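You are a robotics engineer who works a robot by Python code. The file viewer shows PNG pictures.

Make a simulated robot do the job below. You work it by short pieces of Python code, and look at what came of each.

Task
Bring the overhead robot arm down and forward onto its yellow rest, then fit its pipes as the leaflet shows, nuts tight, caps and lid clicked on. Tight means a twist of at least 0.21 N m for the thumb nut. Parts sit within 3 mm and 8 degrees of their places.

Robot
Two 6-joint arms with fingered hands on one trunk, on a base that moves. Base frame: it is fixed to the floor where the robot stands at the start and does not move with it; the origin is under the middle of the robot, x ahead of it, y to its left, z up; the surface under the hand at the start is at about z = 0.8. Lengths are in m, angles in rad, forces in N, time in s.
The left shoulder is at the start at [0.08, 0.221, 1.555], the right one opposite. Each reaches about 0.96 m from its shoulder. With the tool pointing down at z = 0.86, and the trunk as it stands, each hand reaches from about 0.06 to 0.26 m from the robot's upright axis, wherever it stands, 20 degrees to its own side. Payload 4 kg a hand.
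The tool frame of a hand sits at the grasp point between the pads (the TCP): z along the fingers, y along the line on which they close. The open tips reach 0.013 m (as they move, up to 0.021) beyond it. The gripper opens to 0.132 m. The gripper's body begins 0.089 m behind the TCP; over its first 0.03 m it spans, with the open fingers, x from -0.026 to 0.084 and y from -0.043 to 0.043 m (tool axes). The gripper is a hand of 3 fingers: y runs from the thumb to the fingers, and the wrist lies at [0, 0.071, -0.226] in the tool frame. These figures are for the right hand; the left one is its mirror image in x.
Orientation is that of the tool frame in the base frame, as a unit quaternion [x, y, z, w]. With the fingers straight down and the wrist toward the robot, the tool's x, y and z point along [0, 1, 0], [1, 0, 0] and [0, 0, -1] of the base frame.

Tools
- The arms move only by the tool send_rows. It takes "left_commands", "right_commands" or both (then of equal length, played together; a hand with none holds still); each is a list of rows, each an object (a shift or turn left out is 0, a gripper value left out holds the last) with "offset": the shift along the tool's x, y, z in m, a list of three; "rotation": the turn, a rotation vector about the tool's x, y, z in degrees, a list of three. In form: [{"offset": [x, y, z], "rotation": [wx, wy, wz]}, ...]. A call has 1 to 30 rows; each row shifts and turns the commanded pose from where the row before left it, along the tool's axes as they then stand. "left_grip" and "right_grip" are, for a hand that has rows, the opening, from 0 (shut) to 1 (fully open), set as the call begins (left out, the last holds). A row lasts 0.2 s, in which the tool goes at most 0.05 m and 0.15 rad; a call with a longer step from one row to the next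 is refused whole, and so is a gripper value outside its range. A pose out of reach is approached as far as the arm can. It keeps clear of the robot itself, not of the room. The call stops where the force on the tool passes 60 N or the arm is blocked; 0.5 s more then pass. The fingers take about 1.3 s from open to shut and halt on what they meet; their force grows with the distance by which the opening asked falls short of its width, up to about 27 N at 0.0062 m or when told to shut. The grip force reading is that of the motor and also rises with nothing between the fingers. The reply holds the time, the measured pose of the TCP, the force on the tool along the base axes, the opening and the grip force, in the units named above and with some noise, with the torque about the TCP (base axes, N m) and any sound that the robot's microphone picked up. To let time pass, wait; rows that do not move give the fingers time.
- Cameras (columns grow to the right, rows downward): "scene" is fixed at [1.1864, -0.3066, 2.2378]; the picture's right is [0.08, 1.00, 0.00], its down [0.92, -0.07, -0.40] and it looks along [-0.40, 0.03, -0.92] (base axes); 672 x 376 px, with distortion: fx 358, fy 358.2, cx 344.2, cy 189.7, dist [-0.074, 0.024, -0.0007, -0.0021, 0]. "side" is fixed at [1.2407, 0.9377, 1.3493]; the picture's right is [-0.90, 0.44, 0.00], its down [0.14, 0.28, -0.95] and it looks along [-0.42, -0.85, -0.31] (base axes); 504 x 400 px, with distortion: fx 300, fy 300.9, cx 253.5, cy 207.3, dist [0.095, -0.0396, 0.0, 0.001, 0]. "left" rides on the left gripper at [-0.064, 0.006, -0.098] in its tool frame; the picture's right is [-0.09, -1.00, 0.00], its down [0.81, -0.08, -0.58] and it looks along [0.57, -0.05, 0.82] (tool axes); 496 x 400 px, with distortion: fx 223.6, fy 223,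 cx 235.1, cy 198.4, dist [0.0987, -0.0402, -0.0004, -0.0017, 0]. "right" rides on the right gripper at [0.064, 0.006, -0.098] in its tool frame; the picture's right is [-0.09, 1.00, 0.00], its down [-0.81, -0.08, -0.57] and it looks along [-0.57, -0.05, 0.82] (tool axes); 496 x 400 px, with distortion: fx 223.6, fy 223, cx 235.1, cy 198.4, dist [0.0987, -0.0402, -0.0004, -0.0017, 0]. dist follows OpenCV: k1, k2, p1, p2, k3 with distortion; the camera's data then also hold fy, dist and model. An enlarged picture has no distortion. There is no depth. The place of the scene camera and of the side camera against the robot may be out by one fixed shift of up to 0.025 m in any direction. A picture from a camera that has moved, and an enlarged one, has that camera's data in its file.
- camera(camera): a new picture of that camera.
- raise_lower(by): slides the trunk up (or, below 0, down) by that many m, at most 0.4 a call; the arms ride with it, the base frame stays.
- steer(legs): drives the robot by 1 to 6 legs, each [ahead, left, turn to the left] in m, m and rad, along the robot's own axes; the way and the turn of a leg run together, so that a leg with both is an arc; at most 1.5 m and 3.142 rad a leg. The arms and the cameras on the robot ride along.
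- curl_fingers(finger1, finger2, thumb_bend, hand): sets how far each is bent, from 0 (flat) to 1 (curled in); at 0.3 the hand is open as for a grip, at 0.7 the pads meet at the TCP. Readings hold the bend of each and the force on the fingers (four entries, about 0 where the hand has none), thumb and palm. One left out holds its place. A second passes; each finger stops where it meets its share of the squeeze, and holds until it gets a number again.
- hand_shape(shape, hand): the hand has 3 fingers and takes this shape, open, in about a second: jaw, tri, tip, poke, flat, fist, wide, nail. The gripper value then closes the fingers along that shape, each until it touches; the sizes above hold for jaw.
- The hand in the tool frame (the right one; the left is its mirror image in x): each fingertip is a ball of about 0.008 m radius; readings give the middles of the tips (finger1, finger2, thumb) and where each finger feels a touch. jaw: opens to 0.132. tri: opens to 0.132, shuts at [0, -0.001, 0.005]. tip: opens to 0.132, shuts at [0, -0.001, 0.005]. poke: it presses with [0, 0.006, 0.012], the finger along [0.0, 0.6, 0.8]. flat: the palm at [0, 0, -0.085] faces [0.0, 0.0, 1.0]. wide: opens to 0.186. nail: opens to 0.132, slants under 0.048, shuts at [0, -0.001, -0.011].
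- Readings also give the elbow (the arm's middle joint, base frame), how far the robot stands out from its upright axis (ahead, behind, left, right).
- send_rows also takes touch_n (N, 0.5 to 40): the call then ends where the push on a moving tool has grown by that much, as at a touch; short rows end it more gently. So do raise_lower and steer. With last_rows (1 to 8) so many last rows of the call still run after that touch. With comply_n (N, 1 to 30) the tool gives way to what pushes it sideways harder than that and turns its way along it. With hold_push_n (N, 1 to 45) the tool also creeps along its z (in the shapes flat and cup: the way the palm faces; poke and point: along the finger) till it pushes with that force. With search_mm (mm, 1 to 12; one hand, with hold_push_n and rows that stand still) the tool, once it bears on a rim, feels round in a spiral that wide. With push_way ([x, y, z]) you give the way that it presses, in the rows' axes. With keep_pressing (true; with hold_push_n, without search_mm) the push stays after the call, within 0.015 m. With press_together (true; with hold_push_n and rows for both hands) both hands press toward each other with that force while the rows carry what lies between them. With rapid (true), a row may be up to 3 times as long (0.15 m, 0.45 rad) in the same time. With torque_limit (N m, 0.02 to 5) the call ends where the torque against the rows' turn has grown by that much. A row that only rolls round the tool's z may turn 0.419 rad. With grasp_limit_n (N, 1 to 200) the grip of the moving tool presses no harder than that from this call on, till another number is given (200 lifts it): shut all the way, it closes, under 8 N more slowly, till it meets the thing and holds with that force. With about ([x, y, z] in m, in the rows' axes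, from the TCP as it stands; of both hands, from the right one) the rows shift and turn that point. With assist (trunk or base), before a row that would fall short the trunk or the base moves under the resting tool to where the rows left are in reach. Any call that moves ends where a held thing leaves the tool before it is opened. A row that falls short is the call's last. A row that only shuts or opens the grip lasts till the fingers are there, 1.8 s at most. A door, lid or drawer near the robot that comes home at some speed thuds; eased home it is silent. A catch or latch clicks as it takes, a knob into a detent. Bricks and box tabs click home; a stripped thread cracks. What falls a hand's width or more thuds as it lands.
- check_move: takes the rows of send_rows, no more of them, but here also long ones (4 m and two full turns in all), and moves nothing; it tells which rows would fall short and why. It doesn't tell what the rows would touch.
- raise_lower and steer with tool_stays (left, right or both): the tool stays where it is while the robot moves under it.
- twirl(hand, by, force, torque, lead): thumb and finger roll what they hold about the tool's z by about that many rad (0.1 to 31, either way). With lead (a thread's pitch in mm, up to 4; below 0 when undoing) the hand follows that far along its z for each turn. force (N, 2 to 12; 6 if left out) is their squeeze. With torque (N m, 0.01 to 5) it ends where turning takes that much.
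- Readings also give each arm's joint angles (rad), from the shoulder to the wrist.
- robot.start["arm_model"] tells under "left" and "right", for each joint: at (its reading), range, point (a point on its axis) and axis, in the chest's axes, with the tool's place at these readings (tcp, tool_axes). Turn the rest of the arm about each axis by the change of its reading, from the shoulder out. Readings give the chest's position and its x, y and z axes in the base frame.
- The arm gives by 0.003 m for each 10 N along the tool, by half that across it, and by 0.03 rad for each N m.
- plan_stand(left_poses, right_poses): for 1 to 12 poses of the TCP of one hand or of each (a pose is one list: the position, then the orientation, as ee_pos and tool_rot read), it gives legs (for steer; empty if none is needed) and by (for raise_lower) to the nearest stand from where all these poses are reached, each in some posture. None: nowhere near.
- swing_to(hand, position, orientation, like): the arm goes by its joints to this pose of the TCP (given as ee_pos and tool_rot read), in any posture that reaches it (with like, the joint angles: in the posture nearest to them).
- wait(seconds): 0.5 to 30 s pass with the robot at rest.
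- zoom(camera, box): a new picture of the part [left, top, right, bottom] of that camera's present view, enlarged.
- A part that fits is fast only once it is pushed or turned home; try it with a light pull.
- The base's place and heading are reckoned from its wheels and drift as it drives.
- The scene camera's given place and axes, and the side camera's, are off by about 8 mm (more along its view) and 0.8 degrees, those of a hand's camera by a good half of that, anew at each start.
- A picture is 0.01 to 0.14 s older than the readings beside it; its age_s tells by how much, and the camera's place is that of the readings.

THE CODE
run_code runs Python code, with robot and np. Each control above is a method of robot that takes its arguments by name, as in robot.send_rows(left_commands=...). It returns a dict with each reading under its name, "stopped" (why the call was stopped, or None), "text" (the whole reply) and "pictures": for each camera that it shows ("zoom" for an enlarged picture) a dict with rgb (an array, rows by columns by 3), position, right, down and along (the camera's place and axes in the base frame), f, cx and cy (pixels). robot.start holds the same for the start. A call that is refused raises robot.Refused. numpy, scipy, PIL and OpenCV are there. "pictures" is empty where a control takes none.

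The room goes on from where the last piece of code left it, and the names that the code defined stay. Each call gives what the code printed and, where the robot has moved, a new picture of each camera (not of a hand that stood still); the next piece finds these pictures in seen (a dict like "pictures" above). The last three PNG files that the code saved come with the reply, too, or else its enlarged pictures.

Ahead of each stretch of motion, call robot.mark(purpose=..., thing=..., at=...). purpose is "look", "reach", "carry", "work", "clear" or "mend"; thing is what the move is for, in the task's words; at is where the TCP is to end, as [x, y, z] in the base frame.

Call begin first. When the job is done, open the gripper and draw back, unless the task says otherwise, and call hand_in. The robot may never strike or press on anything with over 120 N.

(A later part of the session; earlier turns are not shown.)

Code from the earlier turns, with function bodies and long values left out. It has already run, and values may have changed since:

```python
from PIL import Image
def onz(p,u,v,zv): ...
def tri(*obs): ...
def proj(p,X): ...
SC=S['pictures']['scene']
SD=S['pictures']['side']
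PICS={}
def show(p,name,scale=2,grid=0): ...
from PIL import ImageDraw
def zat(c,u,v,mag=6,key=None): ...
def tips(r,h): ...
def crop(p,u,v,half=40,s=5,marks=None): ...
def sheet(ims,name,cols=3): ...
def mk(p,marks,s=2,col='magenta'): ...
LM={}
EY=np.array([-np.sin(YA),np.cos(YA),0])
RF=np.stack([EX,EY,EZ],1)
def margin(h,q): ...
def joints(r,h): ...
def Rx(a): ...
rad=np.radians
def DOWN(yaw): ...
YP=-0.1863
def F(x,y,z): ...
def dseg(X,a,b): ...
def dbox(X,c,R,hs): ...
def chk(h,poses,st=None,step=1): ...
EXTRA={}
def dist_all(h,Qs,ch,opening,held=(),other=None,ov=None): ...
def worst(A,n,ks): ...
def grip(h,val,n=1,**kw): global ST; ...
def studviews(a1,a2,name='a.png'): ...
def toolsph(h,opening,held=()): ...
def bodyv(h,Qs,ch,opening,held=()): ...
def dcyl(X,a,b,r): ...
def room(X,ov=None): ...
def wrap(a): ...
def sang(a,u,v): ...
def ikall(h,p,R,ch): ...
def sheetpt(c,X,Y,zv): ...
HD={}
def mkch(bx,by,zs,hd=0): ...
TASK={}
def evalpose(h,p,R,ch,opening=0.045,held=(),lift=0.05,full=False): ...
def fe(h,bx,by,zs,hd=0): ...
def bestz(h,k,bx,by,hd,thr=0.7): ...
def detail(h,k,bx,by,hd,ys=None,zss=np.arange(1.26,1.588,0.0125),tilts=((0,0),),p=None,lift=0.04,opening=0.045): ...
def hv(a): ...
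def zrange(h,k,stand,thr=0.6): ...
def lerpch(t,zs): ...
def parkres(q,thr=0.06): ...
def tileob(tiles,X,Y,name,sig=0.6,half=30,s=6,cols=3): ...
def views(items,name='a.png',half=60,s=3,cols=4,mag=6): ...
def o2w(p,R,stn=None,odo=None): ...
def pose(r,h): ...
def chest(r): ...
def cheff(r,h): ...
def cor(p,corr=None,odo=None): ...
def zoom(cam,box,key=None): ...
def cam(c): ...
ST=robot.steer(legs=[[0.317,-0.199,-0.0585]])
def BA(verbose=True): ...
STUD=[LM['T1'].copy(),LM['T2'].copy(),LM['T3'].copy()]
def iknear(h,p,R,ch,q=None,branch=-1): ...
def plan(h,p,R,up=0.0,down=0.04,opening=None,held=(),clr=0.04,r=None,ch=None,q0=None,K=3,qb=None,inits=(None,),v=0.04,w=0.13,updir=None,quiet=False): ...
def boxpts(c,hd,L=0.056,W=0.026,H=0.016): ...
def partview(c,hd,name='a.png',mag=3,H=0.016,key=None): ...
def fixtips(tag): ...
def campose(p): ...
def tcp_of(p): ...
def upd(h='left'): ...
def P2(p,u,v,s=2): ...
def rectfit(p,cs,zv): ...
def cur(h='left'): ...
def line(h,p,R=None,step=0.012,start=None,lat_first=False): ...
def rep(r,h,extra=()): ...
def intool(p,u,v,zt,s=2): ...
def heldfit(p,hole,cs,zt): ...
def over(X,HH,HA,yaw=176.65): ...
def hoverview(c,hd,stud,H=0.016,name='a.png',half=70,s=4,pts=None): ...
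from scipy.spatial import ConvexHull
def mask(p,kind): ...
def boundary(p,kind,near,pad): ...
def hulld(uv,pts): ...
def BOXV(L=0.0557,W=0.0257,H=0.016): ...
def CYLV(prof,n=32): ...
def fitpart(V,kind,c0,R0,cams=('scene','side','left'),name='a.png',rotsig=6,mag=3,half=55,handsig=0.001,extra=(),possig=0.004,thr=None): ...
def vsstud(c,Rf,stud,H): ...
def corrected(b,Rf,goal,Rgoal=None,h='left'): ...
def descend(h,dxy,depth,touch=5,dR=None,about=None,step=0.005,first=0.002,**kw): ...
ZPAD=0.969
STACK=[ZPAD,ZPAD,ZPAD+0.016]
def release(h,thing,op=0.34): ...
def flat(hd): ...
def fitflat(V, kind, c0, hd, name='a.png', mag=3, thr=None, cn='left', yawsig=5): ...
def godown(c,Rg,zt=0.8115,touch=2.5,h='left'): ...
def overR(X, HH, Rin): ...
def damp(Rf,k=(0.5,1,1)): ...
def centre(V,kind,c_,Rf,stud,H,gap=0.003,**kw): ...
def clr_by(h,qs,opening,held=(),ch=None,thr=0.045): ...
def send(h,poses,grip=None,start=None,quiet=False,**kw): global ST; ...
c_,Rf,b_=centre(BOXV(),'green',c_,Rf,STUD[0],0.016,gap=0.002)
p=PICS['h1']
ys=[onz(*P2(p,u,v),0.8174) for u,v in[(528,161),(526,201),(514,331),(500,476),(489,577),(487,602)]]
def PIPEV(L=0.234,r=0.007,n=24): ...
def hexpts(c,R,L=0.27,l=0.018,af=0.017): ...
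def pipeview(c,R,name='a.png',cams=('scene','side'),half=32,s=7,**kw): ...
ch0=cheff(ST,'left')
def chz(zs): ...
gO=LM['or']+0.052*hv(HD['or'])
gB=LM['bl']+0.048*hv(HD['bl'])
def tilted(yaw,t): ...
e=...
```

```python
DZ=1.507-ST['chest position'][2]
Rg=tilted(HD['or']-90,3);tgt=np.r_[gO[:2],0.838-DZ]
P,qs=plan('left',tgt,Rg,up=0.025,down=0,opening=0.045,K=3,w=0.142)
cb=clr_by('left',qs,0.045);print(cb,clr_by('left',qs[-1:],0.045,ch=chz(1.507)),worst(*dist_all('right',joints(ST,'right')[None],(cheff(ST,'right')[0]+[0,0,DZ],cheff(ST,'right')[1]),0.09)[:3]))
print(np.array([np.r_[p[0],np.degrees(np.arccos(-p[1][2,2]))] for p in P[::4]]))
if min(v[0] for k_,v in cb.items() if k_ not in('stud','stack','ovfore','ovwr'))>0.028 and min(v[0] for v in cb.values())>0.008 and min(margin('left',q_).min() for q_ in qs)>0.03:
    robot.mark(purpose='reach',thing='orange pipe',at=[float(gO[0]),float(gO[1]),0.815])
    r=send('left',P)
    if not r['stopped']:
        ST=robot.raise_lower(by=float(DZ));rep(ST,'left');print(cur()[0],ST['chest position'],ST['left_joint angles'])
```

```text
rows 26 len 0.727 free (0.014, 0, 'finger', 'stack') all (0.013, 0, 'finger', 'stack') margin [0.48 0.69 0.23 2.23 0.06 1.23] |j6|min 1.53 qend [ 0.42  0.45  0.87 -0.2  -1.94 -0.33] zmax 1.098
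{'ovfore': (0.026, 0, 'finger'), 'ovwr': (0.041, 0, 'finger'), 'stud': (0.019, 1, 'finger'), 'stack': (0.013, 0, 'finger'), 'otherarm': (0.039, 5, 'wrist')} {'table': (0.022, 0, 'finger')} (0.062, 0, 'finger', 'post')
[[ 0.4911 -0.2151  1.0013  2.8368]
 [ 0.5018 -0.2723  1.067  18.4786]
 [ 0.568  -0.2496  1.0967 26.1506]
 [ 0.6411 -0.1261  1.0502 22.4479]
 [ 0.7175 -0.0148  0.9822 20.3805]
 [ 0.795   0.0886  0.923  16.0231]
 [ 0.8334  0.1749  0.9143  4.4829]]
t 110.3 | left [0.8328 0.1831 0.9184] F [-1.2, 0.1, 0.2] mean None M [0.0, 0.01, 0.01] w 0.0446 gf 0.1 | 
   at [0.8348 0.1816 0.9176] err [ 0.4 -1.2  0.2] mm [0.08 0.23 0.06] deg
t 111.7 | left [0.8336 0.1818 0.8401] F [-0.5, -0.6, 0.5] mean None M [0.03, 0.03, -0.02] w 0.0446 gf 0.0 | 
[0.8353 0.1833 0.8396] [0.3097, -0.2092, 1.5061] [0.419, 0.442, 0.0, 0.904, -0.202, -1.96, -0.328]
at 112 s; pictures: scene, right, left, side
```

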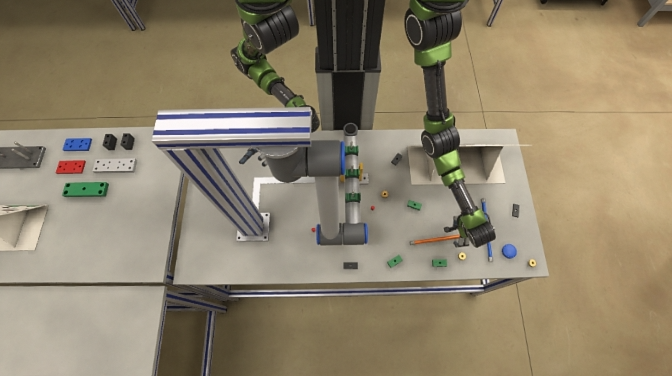

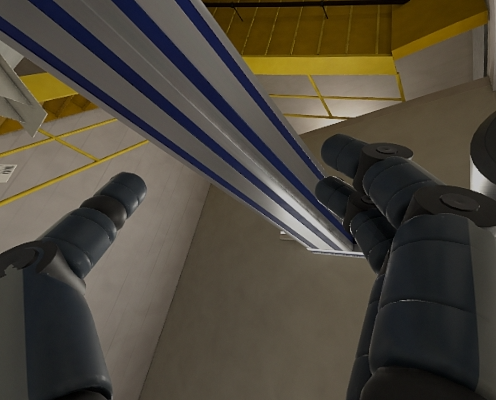

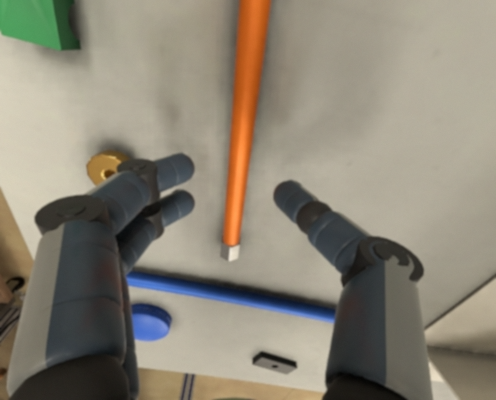

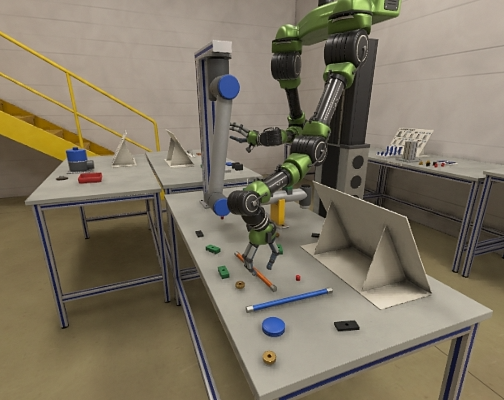

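```python
def pipeline(kind,g,hd,rad_=0.007,h='left'):
    # axis of a pipe lying on the table, from the hand camera: lateral shift and heading
    p=cor(zat(h,*proj(cor(cam(h)),g)[0],2));m=mask(p,kind);pts=[]
    for v in range(10,m.shape[0]-10,6):
        u=np.flatnonzero(m[v])
        if len(u)>8:
            segs=np.split(u,np.flatnonzero(np.diff(u)>3)+1);u=max(segs,key=len)
            X=(onz(p,u[0]-.5,v,g[2])+onz(p,u[-1]+.5,v,g[2]))/2;pts.append([(X-g)@hv(hd),(X-g)@hv(hd+90),np.linalg.norm(onz(p,u[0]-.5,v,g[2])-onz(p,u[-1]+.5,v,g[2]))])
    pts=np.array(pts);pts=pts[(np.abs(pts[:,0])<0.05)&(np.abs(pts[:,1])<0.01)&(np.abs(pts[:,2]-np.median(pts[:,2]))<0.002)];k=np.polyfit(pts[:,0],pts[:,1],1)
    print('pipe: lateral',round(k[1]*1000,1),'mm, heading',round(np.degrees(k[0]),2),'dia',np.median(pts[:,2]).round(4),len(pts));return g+k[1]*hv(hd+90),hd+np.degrees(k[0])
g_,hd_=pipeline('orange',gO,HD['or'])
r=godown(g_,tilted(hd_-90,3))
assert abs(cur()[0][2]-0.8148)<0.003
r=grip('left',0.0,n=2,grasp_limit_n=22);print(r['left_touch'])
pc,Rc=cur()
# the pipe in the tool frame
PIN_c=Rc.T@(np.r_[(g_-0.052*hv(hd_))[:2],0.8102]-pc);PIN_R=Rc.T@flat(hd_);print(PIN_c,PIN_R)
HELDP=[(tuple(PIN_c+PIN_R[:,0]*t),0.011) for t in np.linspace(-0.127,0.127,15)]
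Rpipe=flat(176.65);ZP=ZPAD+0.016
Rp=Rpipe@PIN_R.T;cO=np.r_[(STUD[1]-0.0164*EY)[:2],ZP];tp=cO+[0,0,0.014]-Rp@PIN_c;print(tp,RF.T@tp,Rp[:,1])
P,qs=plan('left',tp,Rp,up=0.02,down=0.05,opening=0.014,held=HELDP,K=4,v=0.03,w=0.1,clr=0.03)
print(clr_by('left',qs,0.014,HELDP));print(np.array([np.r_[p[0],np.degrees(np.arccos(-p[1][2,2]))] for p in P[::2]]))
```

```text
pipe: lateral -0.3 mm, heading 0.35 dia 0.0131 47
t 114.1 | left [0.8336 0.1813 0.8164] F [-0.4, -0.6, 2.0] mean None M [-0.03, 0.04, 0.01] w 0.0437 gf 0.2 | stopped in row 9 (left hand): the force on the tool changed by as much as was asked; the commanded pose now lies on the row's line, as far along as the tool got
   at [0.8334 0.1812 0.8161] err [-1.3 -1.7  4.6] mm [ 0.15  0.34 -0.2 ] deg
t 116.3 | left [0.8312 0.1804 0.8149] F [0.0, -0.8, -1.1] mean [0.02, -0.17, 1.1] M [0.0, -0.02, -0.01] w 0.0091 gf 22.0 ('finger forces', [10.1, 10.1, 0.0, 0.0, 19.6, 0.0]) ('fingertips', [[-0.0123, 0.0121, 0.0053], [0.0123, 0.0118, 0.005], [-0.0005, -0.0114, 0.0034]]) | 
[[-0.0125, 0.0066, 0.0063], [0.0115, 0.0062, 0.0057], [0.0009, -0.0074, 0.005]]
[-0.0505  0.0013  0.0056] [[ 1.     -0.0053  0.001 ]
 [-0.0053 -0.9985  0.0551]
 [ 0.0007 -0.0551 -0.9985]]
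[ 0.5386 -0.2358  1.0045] [ 0.5514 -0.2039  1.0045] [0.0637 0.9964 0.0551]
rows 29 len 0.686 free (0.01, 40, 'held', 'stud') all (0.001, 27, 'held', 'stud') margin [1.01 0.77 0.13 2.43 0.07 0.44] |j6|min 1.45 qend [-0.86 -0.39  2.33  0.41 -1.45  2.48] zmax 1.089
{'table': (0.013, 0, 'held'), 'leaflet': (0.026, 7, 'fore'), 'ovup': (0.029, 23, 'held'), 'ovfore': (0.029, 28, 'held'), 'ovwr': (0.041, 28, 'held'), 'stud': (0.001, 27, 'held'), 'stack': (0.003, 28, 'held'), 'otherarm': (0.043, 26, 'palm')}
[[ 0.8303  0.1801  0.8309  3.0662]
 [ 0.8565  0.1662  0.8485 12.1997]
 [ 0.8769  0.1424  0.8682 20.9243]
 [ 0.8867  0.1115  0.8993 28.6903]
 [ 0.872   0.0673  0.9305 32.3909]
 [ 0.837   0.0246  0.9487 31.544 ]
 [ 0.796  -0.014   0.9638 29.9249]
 [ 0.7561 -0.052   0.9826 28.0585]
 [ 0.7197 -0.0909  1.0059 24.9937]
 [ 0.6878 -0.1318  1.0324 20.4341]
 [ 0.6577 -0.1738  1.0592 15.0609]
 [ 0.6227 -0.2143  1.0822  9.8856]
 [ 0.5748 -0.2437  1.0844  5.7484]
 [ 0.5384 -0.2358  1.0454  2.9219]
 [ 0.5386 -0.2358  1.0045  3.1585]]
at 116 s; pictures: scene, left, side, 374_zoom.png
```

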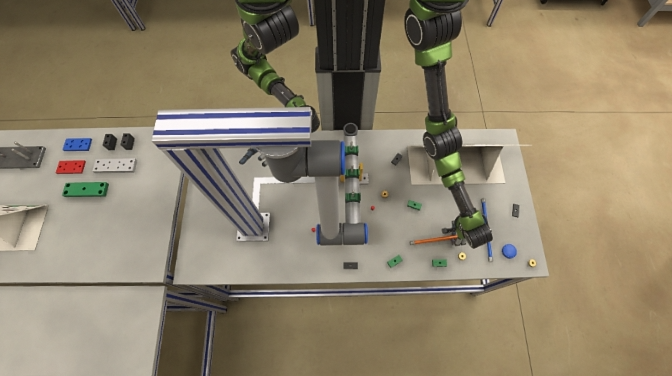

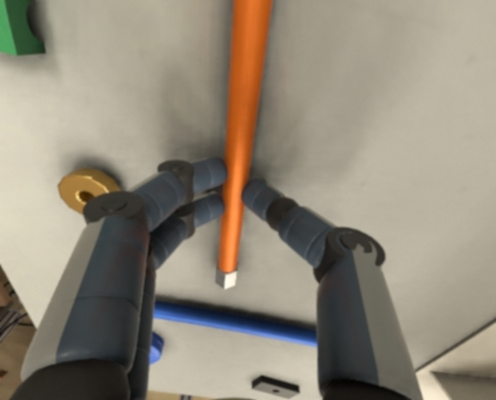

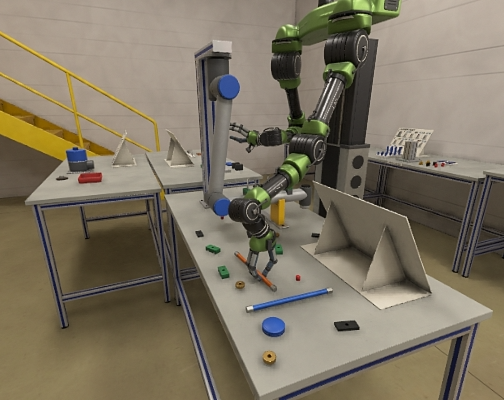

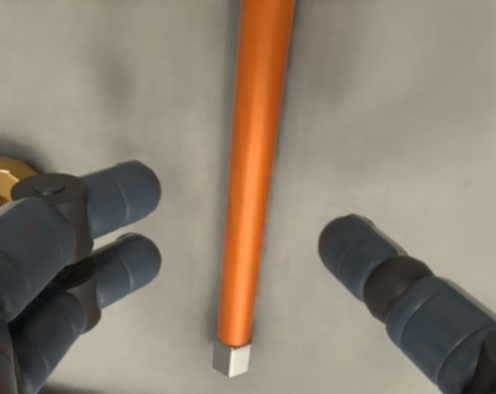

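```python
LOOSE={'up1','up2','up3','pl1','pl2','pl3','nut1','nut2','nut3','cap1','cap2','cap3','lid','bl'}
def loose(X):
    D=[np.full(len(X),9.)]
    for k in LOOSE:
        c=LM[k]
        if k=='bl':D.append(dseg(X,c-0.127*hv(HD[k]),c+0.127*hv(HD[k]))-0.01)
        elif k[:2] in('up','pl'):D.append(dbox(X,np.r_[c[:2],0.801],flat(HD[k]),np.array([0.028,0.013,c[2]-0.801])))
        else:D.append(dcyl(X,np.r_[c[:2],0.79],c,{'nut':0.014,'cap':0.008,'lid':0.03}[k[:3]]))
    return np.min(D,0)
EXTRA['loose']=loose
tp=cO+[0,0,0.016]-0.004*EY-Rp@PIN_c
P,qs=plan('left',tp,Rp,up=0.02,down=0.05,opening=0.014,held=HELDP,K=4,v=0.03,w=0.1,clr=0.033)
cb=clr_by('left',qs,0.014,HELDP);print(cb);print(np.array([np.r_[p[0],np.degrees(np.arccos(-p[1][2,2]))] for p in P[::3]]))
t_=chk('left',P,st=cur(),step=2);print(t_)
if 'every row' in t_ and cb['leaflet'][0]>0.02 and cb.get('loose',(1,))[0]>0.012:
    robot.mark(purpose='carry',thing='orange pipe',at=[float(tp[0]),float(tp[1]),0.99])
    r=send('left',P);print(r['left_finger forces'])
    pc,Rc=cur();c_=pc+Rc@PIN_c;Rf=Rc@PIN_R
    def hexpts(c,R,L=0.268,l=0.017,rr=0.009): return np.array([c+R@[sx*x_,rr*np.sin(a),rr*np.cos(a)] for sx in(1,-1) for x_ in(L/2,L/2-l) for a in np.arange(6)*np.pi/3])
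    pipeview(c_,Rf);print(RF.T@(c_-cO))
```

```text
rows 29 len 0.7 free (0.014, 40, 'held', 'stud') all (0.005, 28, 'held', 'stack') margin [1.   0.78 0.13 2.46 0.07 0.42] |j6|min 1.45 qend [-0.87 -0.38  2.33  0.41 -1.45  2.49] zmax 1.093
{'table': (0.013, 0, 'held'), 'leaflet': (0.027, 6, 'elbow'), 'ovup': (0.032, 23, 'held'), 'ovfore': (0.032, 28, 'held'), 'ovwr': (0.043, 28, 'held'), 'stud': (0.005, 27, 'held'), 'stack': (0.005, 28, 'held'), 'loose': (0.033, 3, 'held'), 'otherarm': (0.039, 26, 'palm')}
[[ 0.8303  0.1801  0.8311  3.0589]
 [ 0.8714  0.1535  0.8571 16.5474]
 [ 0.8945  0.1087  0.9011 28.5241]
 [ 0.8653  0.0406  0.9436 32.1671]
 [ 0.8059 -0.0194  0.9696 30.8056]
 [ 0.7469 -0.0778  0.9996 27.5778]
 [ 0.6963 -0.1387  1.0387 21.0487]
 [ 0.6466 -0.1999  1.0785 12.9162]
 [ 0.5767 -0.2458  1.0866  5.8275]
 [ 0.5384 -0.2397  1.0183  3.1597]]
every row is in reach
t 122.5 | left [ 0.5403 -0.2414  1.048 ] F [0.2, 0.0, 0.0] mean None M [-0.01, 0.03, -0.01] w 0.0 gf 15.4 | heard: thud / stopped in row 29 (left hand): the held thing left the tool; the commanded pose is now the measured one
   at [ 0.5415 -0.2411  1.0487] err [ 3.1 -1.3 42.1] mm [ 0.25 -0.04  0.46] deg
[0.1, 0.0, 0.0, 0.1, 0.0, 0.1]
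[ 0.003  -0.0044  0.0583]
at 123 s; pictures: scene, left, side, a.png
```

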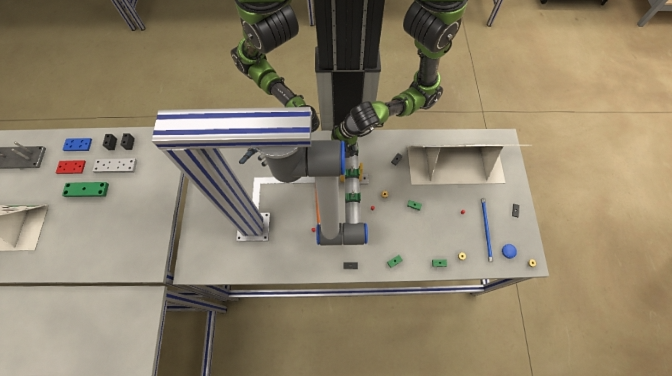

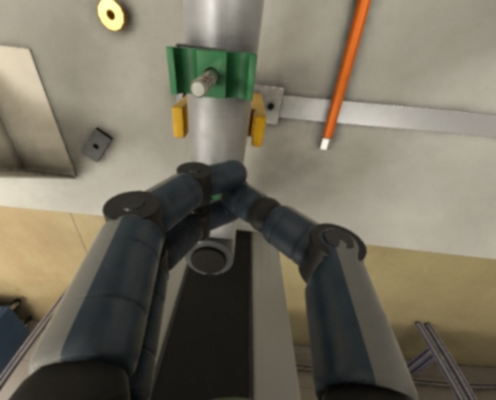

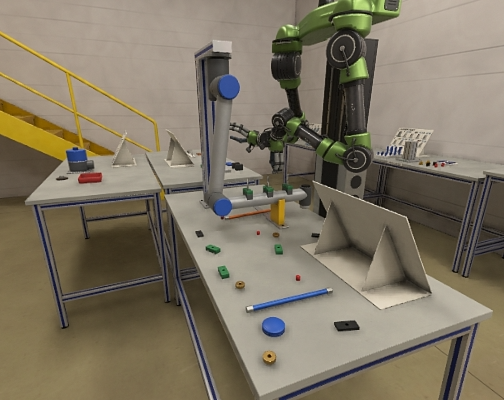

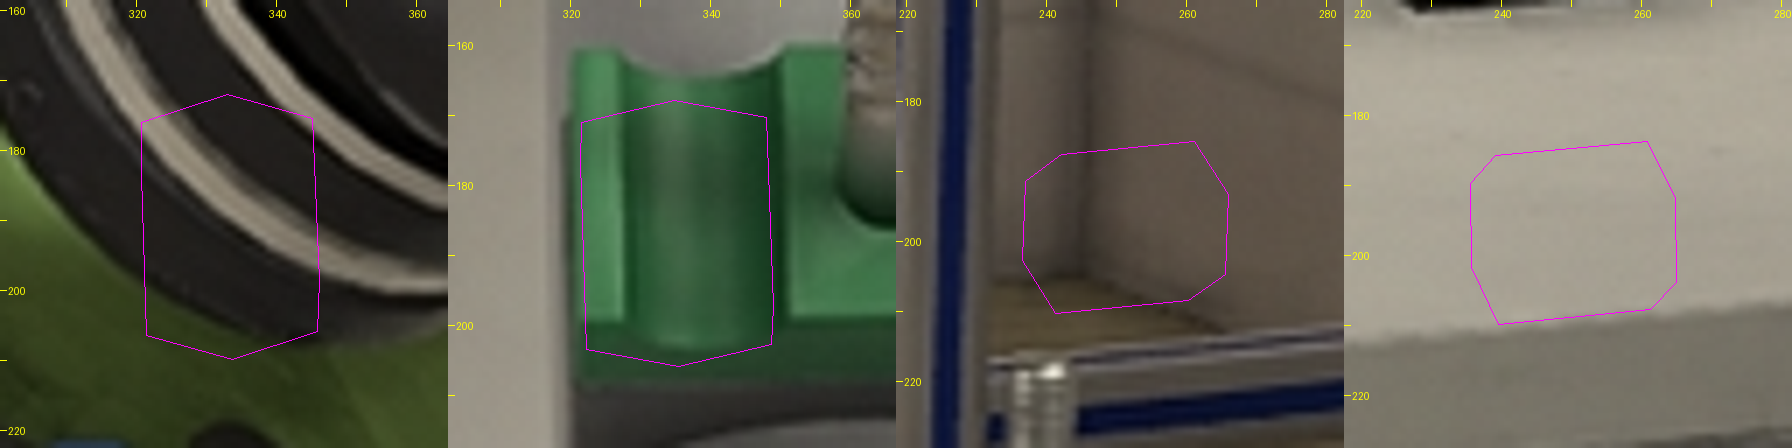

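```python
print(ST['text'])
show(zoom('scene',[285,140,385,250],'scDrop'),'a.png');show(zoom('side',[205,170,305,235],'sdDrop'),'b.png');show(zoom('left',[150,0,400,170],'lDrop'),'c.png')
```

```text
time: 122.5
left_ee_pos: [0.5351, -0.236, 1.048]
left_tool_rot: [0.028, 0.999, 0.03, 0.001]
left_contact_force: [0.2, 0.0, 0.0]
left_moment: [-0.01, 0.03, -0.01]
left_width: 0.0
left_grasp_force: 15.4
left_shape: jaw
left_bend: [0.71, 0.71, 0.7]
left_finger forces: [0.1, 0.0, 0.0, 0.1, 0.0, 0.1]
left_fingertips: [[-0.0122, 0.0059, 0.0056], [0.0118, 0.0063, 0.0049], [0.0002, -0.0066, 0.0046]]
left_joint angles: [-0.874, -0.328, 0.0, 2.423, 0.391, -1.574, 2.555]
left_elbow: [0.3485, 0.0743, 1.1394]
right_ee_pos: [0.6249, -0.5421, 1.2029]
right_tool_rot: [0.357, 0.49, 0.01, 0.795]
right_contact_force: [-0.5, 0.5, -0.2]
right_moment: [-0.01, 0.03, -0.01]
right_width: 0.0901
right_grasp_force: 0.1
right_shape: jaw
right_bend: [0.43, 0.43, 0.43]
right_finger forces: [0.0, 0.1, 0.0, 0.0, 0.0, 0.0]
right_fingertips: [[0.0119, 0.0517, 0.0063], [-0.0118, 0.0523, 0.0061], [0.0001, -0.0539, 0.0043]]
right_joint angles: [-0.693, -0.74, 0.0, 2.361, -1.41, -1.805, 0.656]
right_elbow: [0.1933, -0.5659, 1.2049]
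left joints allow a turn about the tool's z of: [0.698, -0.349]
trunk travel left (down, up): [-0.759, 0.081]
robot x, y, heading: [0.3078, -0.2112, -0.057]
stands out: [0.375, 0.29, 0.369, 0.444]
chest position: [0.3088, -0.2107, 1.5073]
chest axes: [[0.9983, -0.0588, -0.0006], [0.0588, 0.9983, 0.0009], [0.0005, -0.0009, 1.0]]
heard: thud
stopped in row 29 (left hand): the held thing left the tool; the commanded pose is now the measured one
at 124 s; pictures: a.png, b.png, c.png
```

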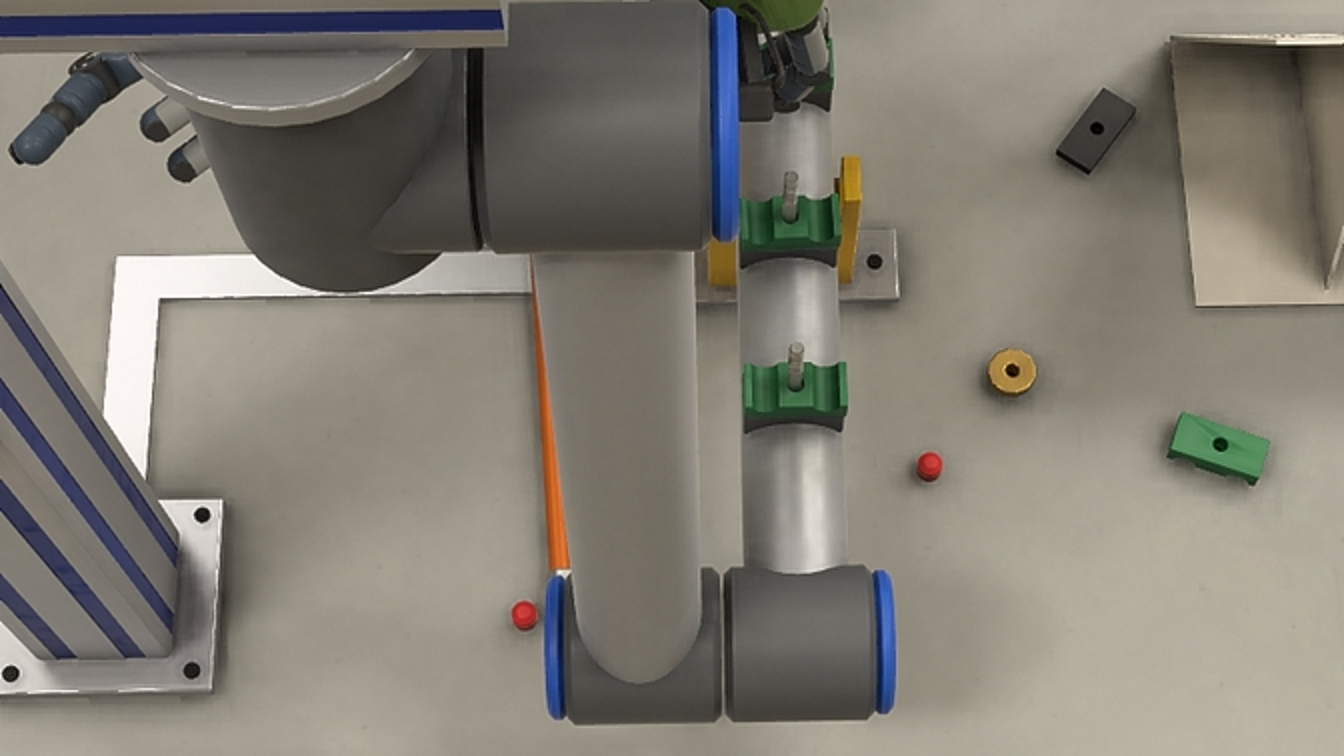

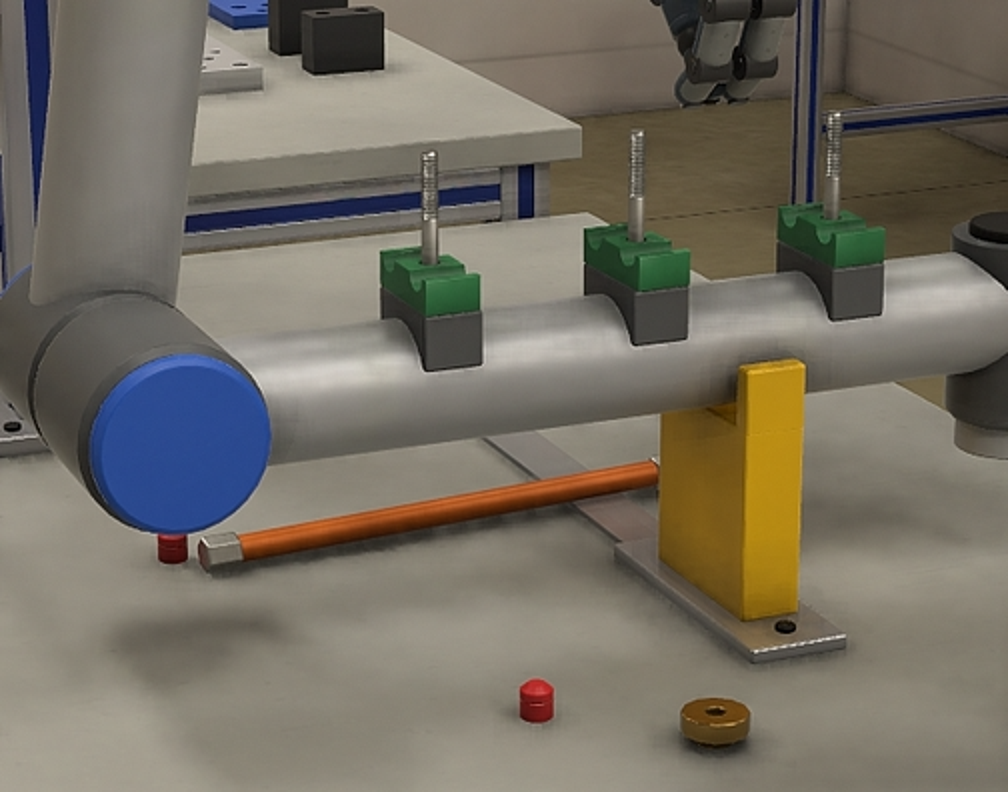

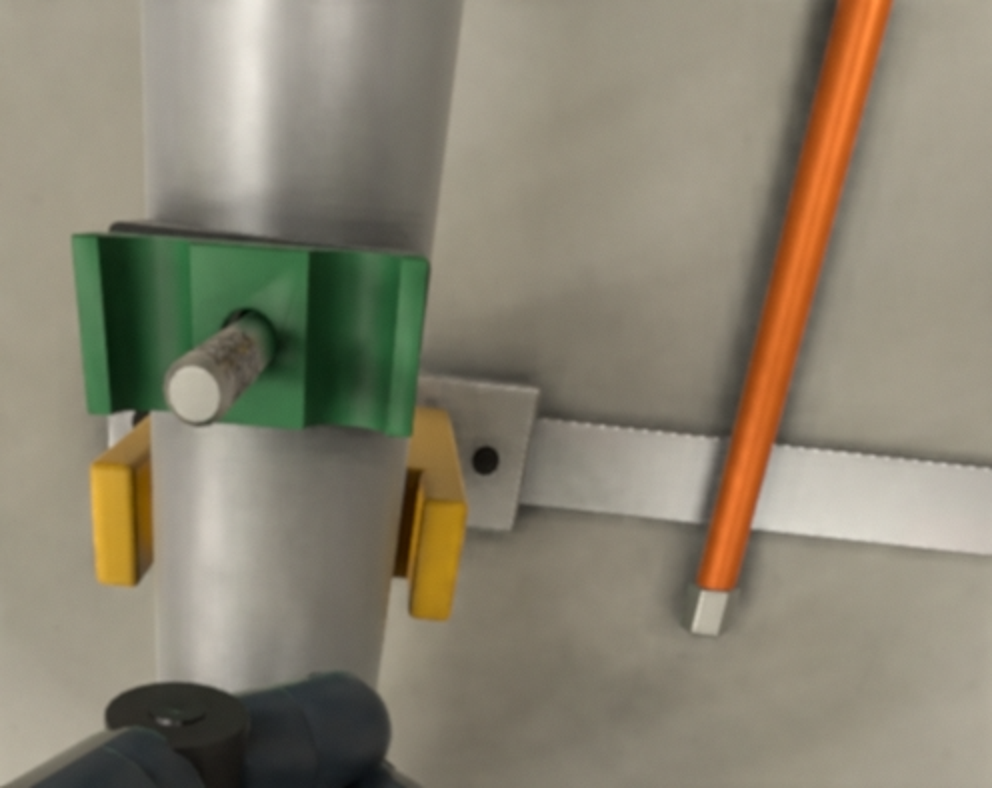

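```python
a_=tri(P2(PICS['sdDrop'],240,547),P2(PICS['scDrop'],559,570));print(a_)
A_=onz(*P2(PICS['lDrop'],714,587),0.8105);B_=onz(*P2(PICS['lDrop'],865,0),0.8095);print(A_,B_,np.degrees(np.arctan2(*(B_-A_)[[1,0]])),np.linalg.norm(a_[0]-A_))
LM['or']=(a_[0]+A_)/2;HD['or']=np.degrees(np.arctan2(*(a_[0]-A_)[[1,0]]));print(LM['or'],RF.T@LM['or'],HD['or'])
tgtB=np.r_[(LM['bl']+0.035*hv(HD['bl']))[:2],0.842]
print(evalpose('left',np.r_[tgtB[:2],0.815],DOWN(HD['bl']-90),cheff(ST,'left'),lift=0.027,full=True))
for y in(-90,90):print(evalpose('right',np.r_[LM['or'][:2]-[0.03,0],0.812],DOWN(HD['or']+y),cheff(ST,'right'),lift=0.1,full=True))
print(evalpose('right',F(0.572,YP-0.0164,0.985),DOWN(-93.35),cheff(ST,'right'),lift=0.05,full=True))
P,qs=plan('left',tgtB,DOWN(HD['bl']-90),up=0.02,down=0.0,opening=0.04,K=3)
print(clr_by('left',qs,0.04));print(np.array([np.r_[p[0],np.degrees(np.arccos(-p[1][2,2]))] for p in P[::2]]))
```

```text
(array([ 0.7301, -0.3665,  0.8107]), [0.0004894562037188706, 0.0004894562037186986])
[ 0.4968 -0.3679  0.8105] [ 0.6609 -0.3665  0.8095] 0.5008686515468571 0.23323741041995297
[ 0.6134 -0.3672  0.8106] [ 0.6339 -0.3308  0.8106] 0.3508426141986828
(-1, None, None, 0, 0)
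(np.float64(1.3912346450185051), array([-0.0659, -0.431 ,  1.7782,  0.7103, -1.4014,  1.4289]), (0.028, 1, 'elbow', 'column'), np.float64(0.394021007379987), np.float64(1.5682332975948814))
(-1, None, None, 0, 0)
(np.float64(0.4463731056176399), array([-0.71  , -0.4221,  2.2827,  0.5201, -1.3888,  2.3117]), (0.009, 0, 'finger', 'stack'), np.float64(0.4750646039839319), np.float64(2.0727193250607074))
rows 22 len 0.786 free (0.021, 40, 'finger', 'loose') all (0.021, 21, 'finger', 'loose') margin [0.99 0.86 0.1  2.36 0.14 0.42] |j6|min 1.65 qend [ 0.87  0.59  0.64  0.41 -1.8   0.63] zmax 1.081
{'table': (0.028, 21, 'finger'), 'leaflet': (0.029, 13, 'elbow'), 'stud': (0.034, 1, 'finger'), 'loose': (0.021, 21, 'finger'), 'otherarm': (0.041, 0, 'palm')}
[[ 0.5409 -0.2416  1.0688  3.4605]
 [ 0.6106 -0.2118  1.0784  4.625 ]
 [ 0.6707 -0.1641  1.0809  6.1947]
 [ 0.7172 -0.1049  1.0662  8.7881]
 [ 0.7521 -0.0437  1.035  12.2291]
 [ 0.7837  0.0156  0.9971 15.005 ]
 [ 0.8188  0.0758  0.9643 16.2786]
 [ 0.8493  0.1433  0.9434 16.6864]
 [ 0.8582  0.2176  0.9274 15.6362]
 [ 0.8343  0.2828  0.8959 10.8089]
 [ 0.7884  0.3249  0.8513  2.1373]]
at 124 s; pictures: none, as the robot has not moved
```

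```python
tgtB=np.r_[(LM['bl']+0.04*hv(HD['bl']))[:2],0.86]
P,qs=plan('left',tgtB,DOWN(HD['bl']-90),up=0.02,down=0.0,opening=0.04,K=3,clr=0.045)
cb=clr_by('left',qs,0.04);print(cb)
assert cb['leaflet'][0]>0.025
robot.mark(purpose='mend',thing='orange pipe',at=tgtB.round(3).tolist())
r=send('left',P,grip=0.3)
robot.mark(purpose='mend',thing='orange pipe',at=[0.585,-0.367,0.812])
ST=robot.hand_shape(shape='nail',hand='right');rep(ST,'right',('fingertips','bend','shape'))
```

```text
rows 23 len 0.834 free (0.033, 1, 'finger', 'stud') all (0.035, 22, 'finger', 'loose') margin [0.99 0.86 0.1  2.43 0.11 0.42] |j6|min 1.65 qend [ 0.88  0.54  0.79  0.42 -1.89  0.66] zmax 1.094
{'leaflet': (0.043, 8, 'elbow'), 'stud': (0.037, 1, 'finger'), 'loose': (0.035, 22, 'finger'), 'otherarm': (0.041, 0, 'palm')}
t 128.7 | left [0.7711 0.3305 0.8608] F [0.5, -0.1, 0.2] mean None M [0.01, -0.01, -0.01] w 0.0391 gf 0.1 | 
   at [0.7706 0.331  0.862 ] err [-2.   0.2  2. ] mm [-0.17 -0.15  0.22] deg
t 129.6 | right [ 0.6315 -0.5457  1.203 ] F [0.7, -0.2, 0.4] mean None M [0.02, 0.03, 0.0] w 0.1318 gf 0.1 ('fingertips', [[0.0118, 0.0738, 0.0053], [-0.0116, 0.0749, 0.0047], [-0.0003, -0.0751, 0.005]]) ('bend', [0.3, 0.3, 0.26]) ('shape', 'nail') |
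at 130 s; pictures: scene, right, left, side
```

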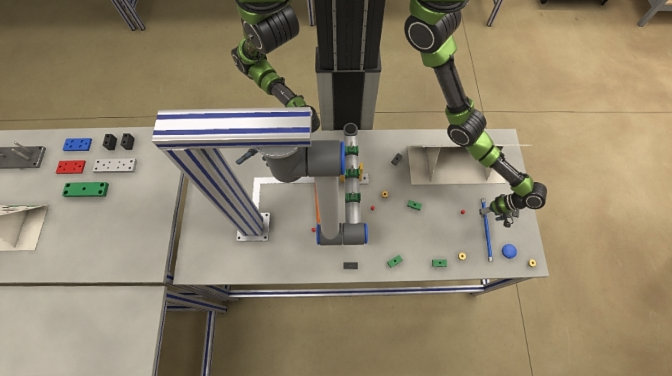

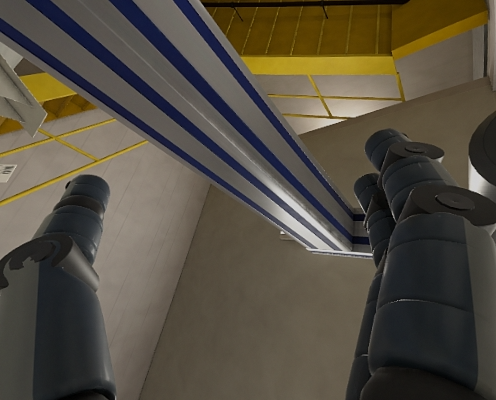

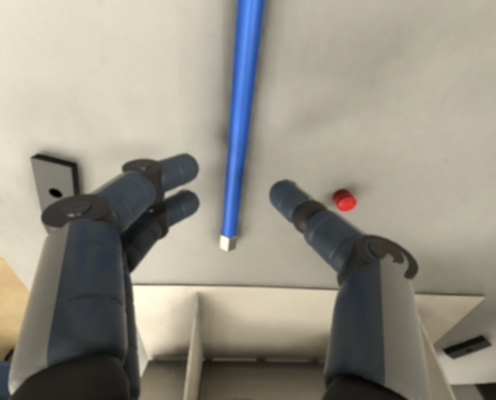

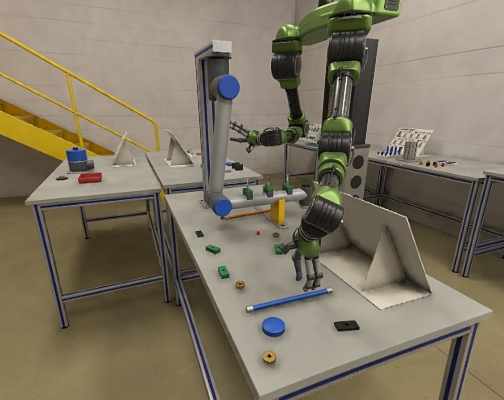

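```python
OFF=0.033;gO=LM['or']-OFF*hv(HD['or'])
tgt=np.r_[gO[:2],0.835];Rg=DOWN(HD['or']-90)
P,qs=plan('right',tgt,Rg,up=0,down=0.04,opening=0.09,K=3,w=0.14)
cb=clr_by('right',qs,0.06);print(cb);print(np.array([np.r_[p[0],np.degrees(np.arccos(-p[1][2,2]))] for p in P[::2]]))
t_=chk('right',P,st=cur('right'),step=2);print(t_)
if 'every row' in t_ and min(v[0] for v in cb.values())>0.015:
    r=send('right',P,grip=0.19);rep(r,'right',('fingertips','bend'))
    T=tips(ST,'right');q=zat('side',*proj(cor(SD),T).mean(0),6);mk(q,proj(cor(q),T)).crop((300,150,720,560)).resize((840,820),Image.BICUBIC).save('b.png')
    show(zat('right',235,180,2.5),'a.png')
```

```text
rows 20 len 0.385 free (0.028, 40, 'elbow', 'column') all (0.021, 19, 'finger', 'table') margin [1.16 0.42 0.2  1.52 0.14 1.47] |j6|min 1.45 qend [-0.06 -0.46  1.87  0.71 -1.45  1.46] zmax 1.192
{'table': (0.021, 19, 'finger'), 'column': (0.028, 18, 'elbow')}
code77:5: RuntimeWarning: invalid value encountered in arccos
  cb=clr_by('right',qs,0.06);print(cb);print(np.array([np.r_[p[0],np.degrees(np.arccos(-p[1][2,2]))] for p in P[::2]]))
[[  0.6326  -0.5453   1.1921 103.1968]
 [  0.6341  -0.5385   1.1505  93.674 ]
 [  0.6314  -0.5246   1.1079  82.7853]
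 [  0.6258  -0.5068   1.0678  71.219 ]
 [  0.619   -0.4856   1.0306  59.2141]
 [  0.6114  -0.4612   0.9957  46.8192]
 [  0.603   -0.4349   0.9615  34.0368]
 [  0.5934  -0.4083   0.9259  20.979 ]
 [  0.5843  -0.3831   0.8928   8.203 ]
 [  0.5805  -0.3674   0.8508      nan]]
every row is in reach
t 134.8 | right [ 0.5822 -0.3699  0.8338] F [0.4, 0.2, 0.7] mean None M [-0.05, 0.0, 0.03] w 0.0251 gf 0.1 | 
   at [ 0.5804 -0.3686  0.8335] err [-0.  -1.2 -1.5] mm [-0.06 -0.08  0.04] deg
t 134.8 | right [ 0.5822 -0.3699  0.8338] F [0.4, 0.2, 0.7] mean None M [-0.05, 0.0, 0.03] w 0.0251 gf 0.1 ('fingertips', [[0.0118, 0.0201, -0.0111], [-0.012, 0.02, -0.0107], [-0.0001, -0.0213, -0.0126]]) ('bend', [0.68, 0.68, 0.48]) |
at 135 s; pictures: scene, right, side, b.png, a.png
```

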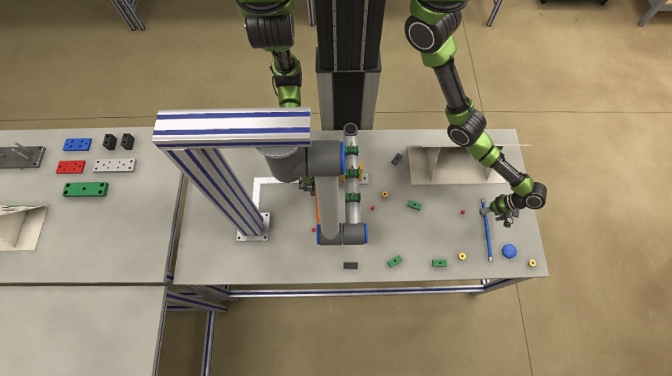

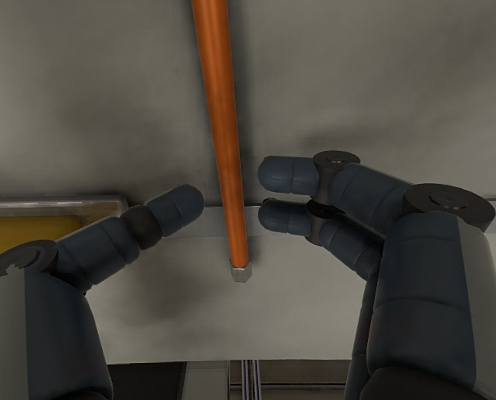

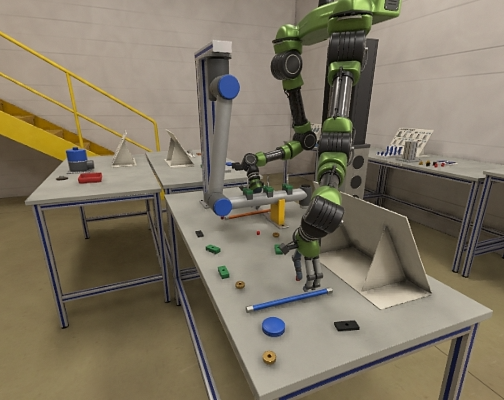

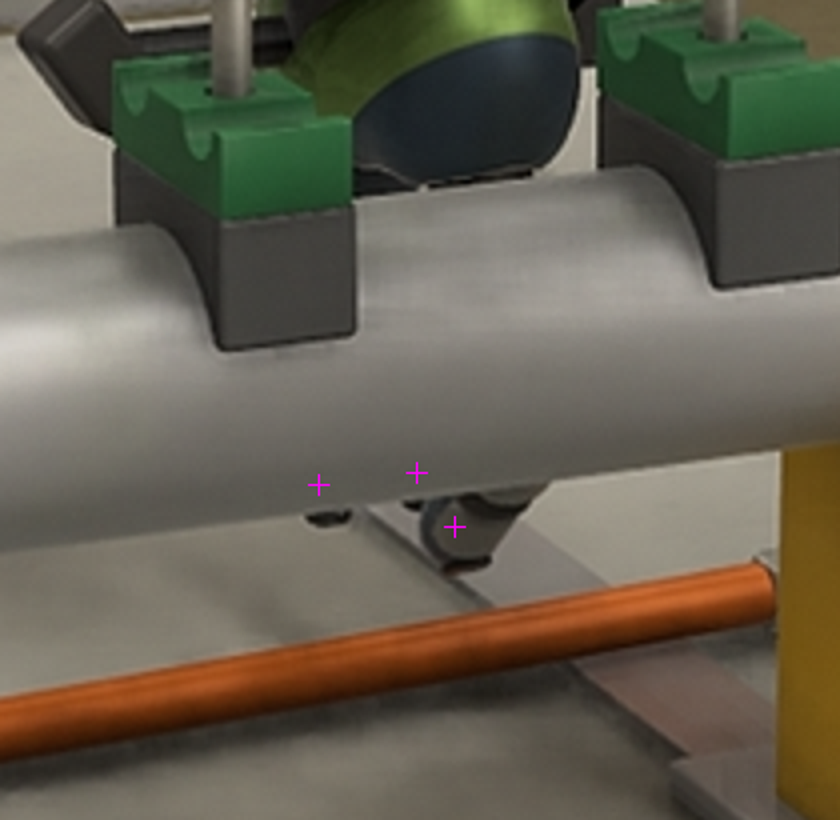

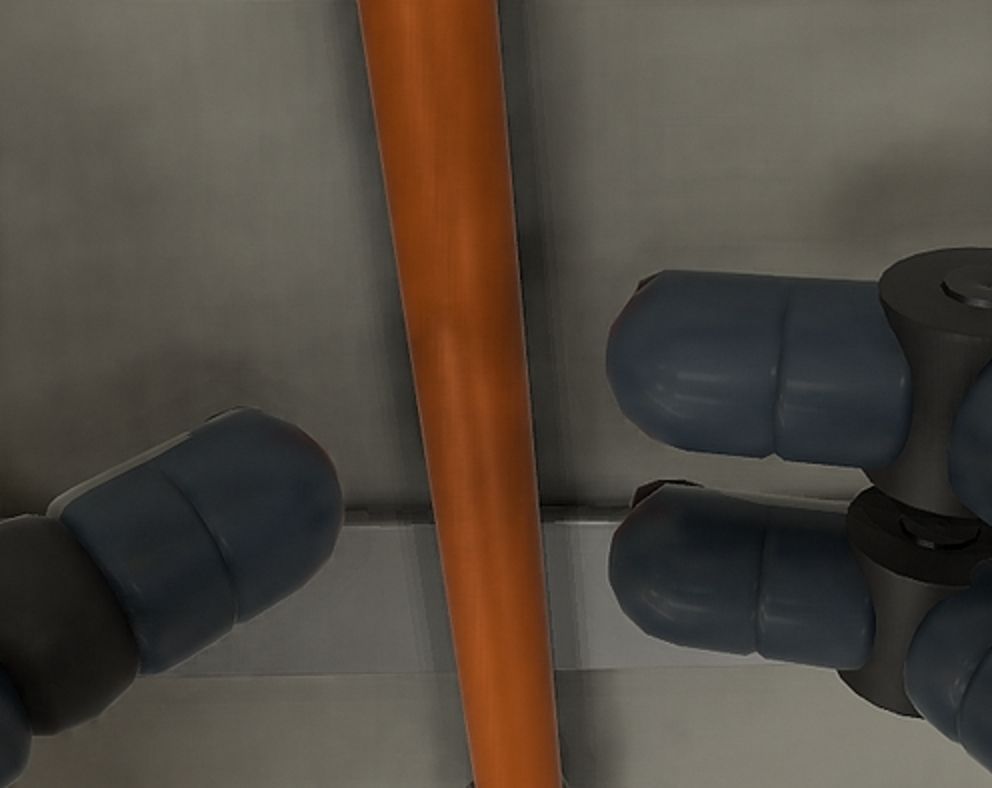

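```python
g_,hd_=pipeline('orange',np.r_[gO[:2],0.8107],HD['or'],h='right')
Rg=tilted(hd_-90,2.5);c=g_-Rg@np.array([0,-0.0006,-0.0115])
r=godown(c,Rg,zt=0.7955,touch=3,h='right')
assert abs(cur('right')[0][2]-0.7995)<0.004
r=grip('right',0.0,n=2,grasp_limit_n=12,hold_push_n=3);print(r.get('right_touch'));print(cur('right')[0])
pa=zat('right',235,180,2.5)
```

```text
pipe: lateral 0.3 mm, heading -0.08 dia 0.0135 52
t 137.6 | right [ 0.5818 -0.3681  0.7982] F [-0.3, -1.2, 2.4] mean None M [0.02, 0.01, 0.0] w 0.0252 gf 0.1 | stopped in row 11 (right hand): the force on the tool changed by as much as was asked; the commanded pose now lies on the row's line, as far along as the tool got
   at [ 0.5809 -0.367   0.7993] err [0.5 1.3 3.8] mm [0.28 0.26 0.02] deg
t 139.8 | right [ 0.5806 -0.3689  0.7977] F [-0.3, 0.5, 3.9] mean [0.01, -0.15, 3.14] M [0.02, -0.01, 0.0] w 0.0102 gf 12.0 ('finger forces', [4.9, 5.8, 0.1, 0.0, 11.5, 0.0]) ('fingertips', [[0.0116, 0.0133, -0.0109], [-0.0122, 0.0125, -0.0108], [0.0002, -0.013, -0.0125]]) | 
[[0.0116, 0.0069, -0.0119], [-0.012, 0.0069, -0.0113], [0.0002, -0.0074, -0.011]]
[ 0.5796 -0.3684  0.7974]
at 140 s; pictures: scene, right, side, 410_zoom.png, 417_zoom.png
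```

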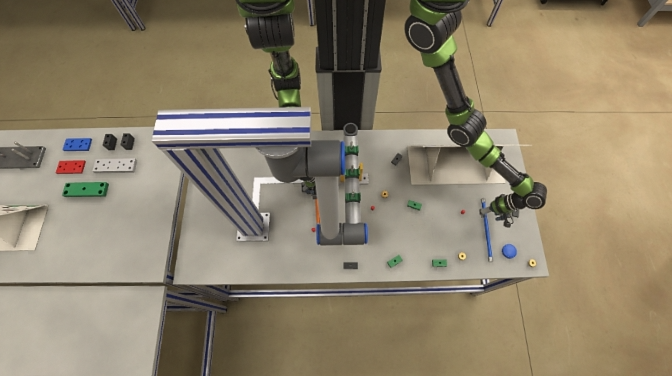

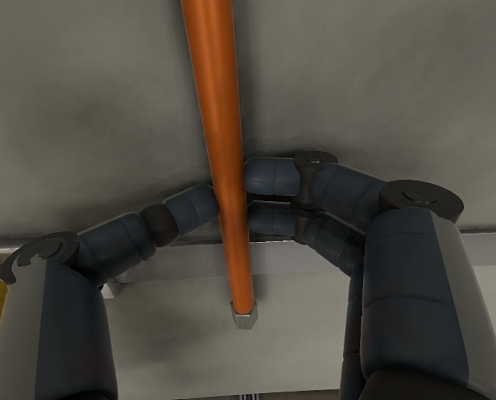

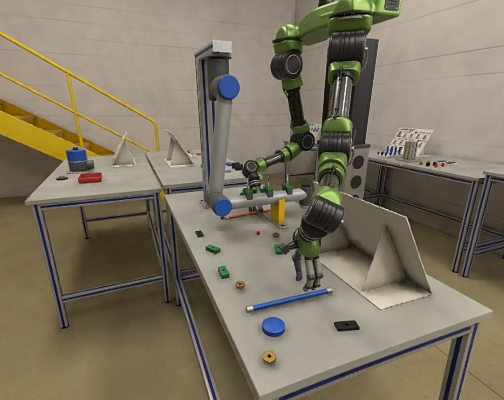

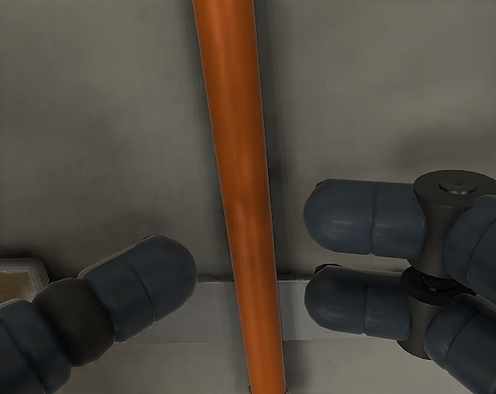

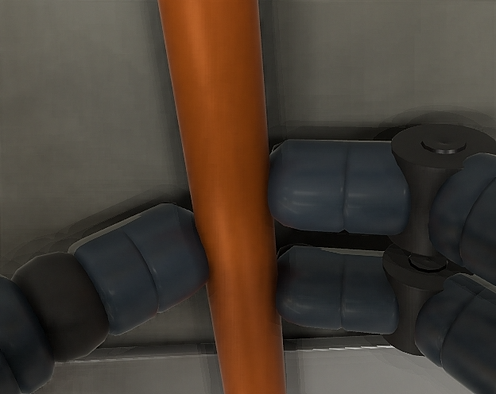

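```python
pc,Rc=cur('right');PIN_c=Rc.T@(np.r_[(g_+OFF*hv(hd_))[:2],0.8104]-pc);PIN_c[1:]=[-0.0002,-0.0117];PIN_R=Rc.T@flat(hd_);print(PIN_c,PIN_R)
r=send('right',line('right',pc+[0,0,0.028],step=0.008));print(r.get('right_touch'))
f1=cam('right');ST=robot.wait(seconds=1.5);rep(ST,'right',('touch','finger forces'));f2=cam('right');print(ST['left_contact_force'])
def pipepx(p,kind='orange'):
    m=mask(p,kind);o=[]
    for v in(3,60,120,260,295):
        u=np.flatnonzero(m[v]);o.append((v,int(u.min()),int(u.max())) if len(u) else None)
    return o,int(np.argwhere(m)[:,0].max())
print(pipepx(f1));print(pipepx(f2))
pc,Rc=cur('right');pipeview(pc+Rc@PIN_c,Rc@PIN_R,cams=('side',))
```

```text
[ 0.0338 -0.0002 -0.0117] [[ 1.      0.0022 -0.0047]
 [ 0.0024 -0.9991  0.0415]
 [-0.0046 -0.0416 -0.9991]]
t 141.1 | right [ 0.5809 -0.3698  0.8244] F [0.7, -0.3, -0.6] mean None M [-0.04, 0.03, -0.03] w 0.0106 gf 11.9 | 
   at [ 0.5807 -0.3677  0.8244] err [ 1.2  0.7 -1. ] mm [-0.05 -0.01 -0.08] deg
[[0.0118, 0.0072, -0.0112], [-0.0117, 0.0062, -0.0122], [-0.0002, -0.0073, -0.0115]]
t 142.6 | right [ 0.5811 -0.3698  0.8244] F [-0.5, 0.2, -0.6] mean [-0.06, -0.01, -0.54] M [0.0, 0.03, -0.01] w 0.0106 gf 12.2 ('touch', [[0.0117, 0.007, -0.0112], [-0.0113, 0.0073, -0.012], [-0.0006, -0.0074, -0.0129]]) ('finger forces', [4.7, 5.6, 0.0, 0.1, 10.3, 0.1]) | 
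[0.2, 0.2, 0.3]
([(3, 184, 232), (60, 194, 236), (120, 203, 239), (260, 226, 248), (295, 231, 250)], 315)
([(3, 184, 232), (60, 194, 236), (120, 203, 239), (260, 226, 248), (295, 231, 250)], 315)
at 143 s; pictures: scene, right, side, a.png
```

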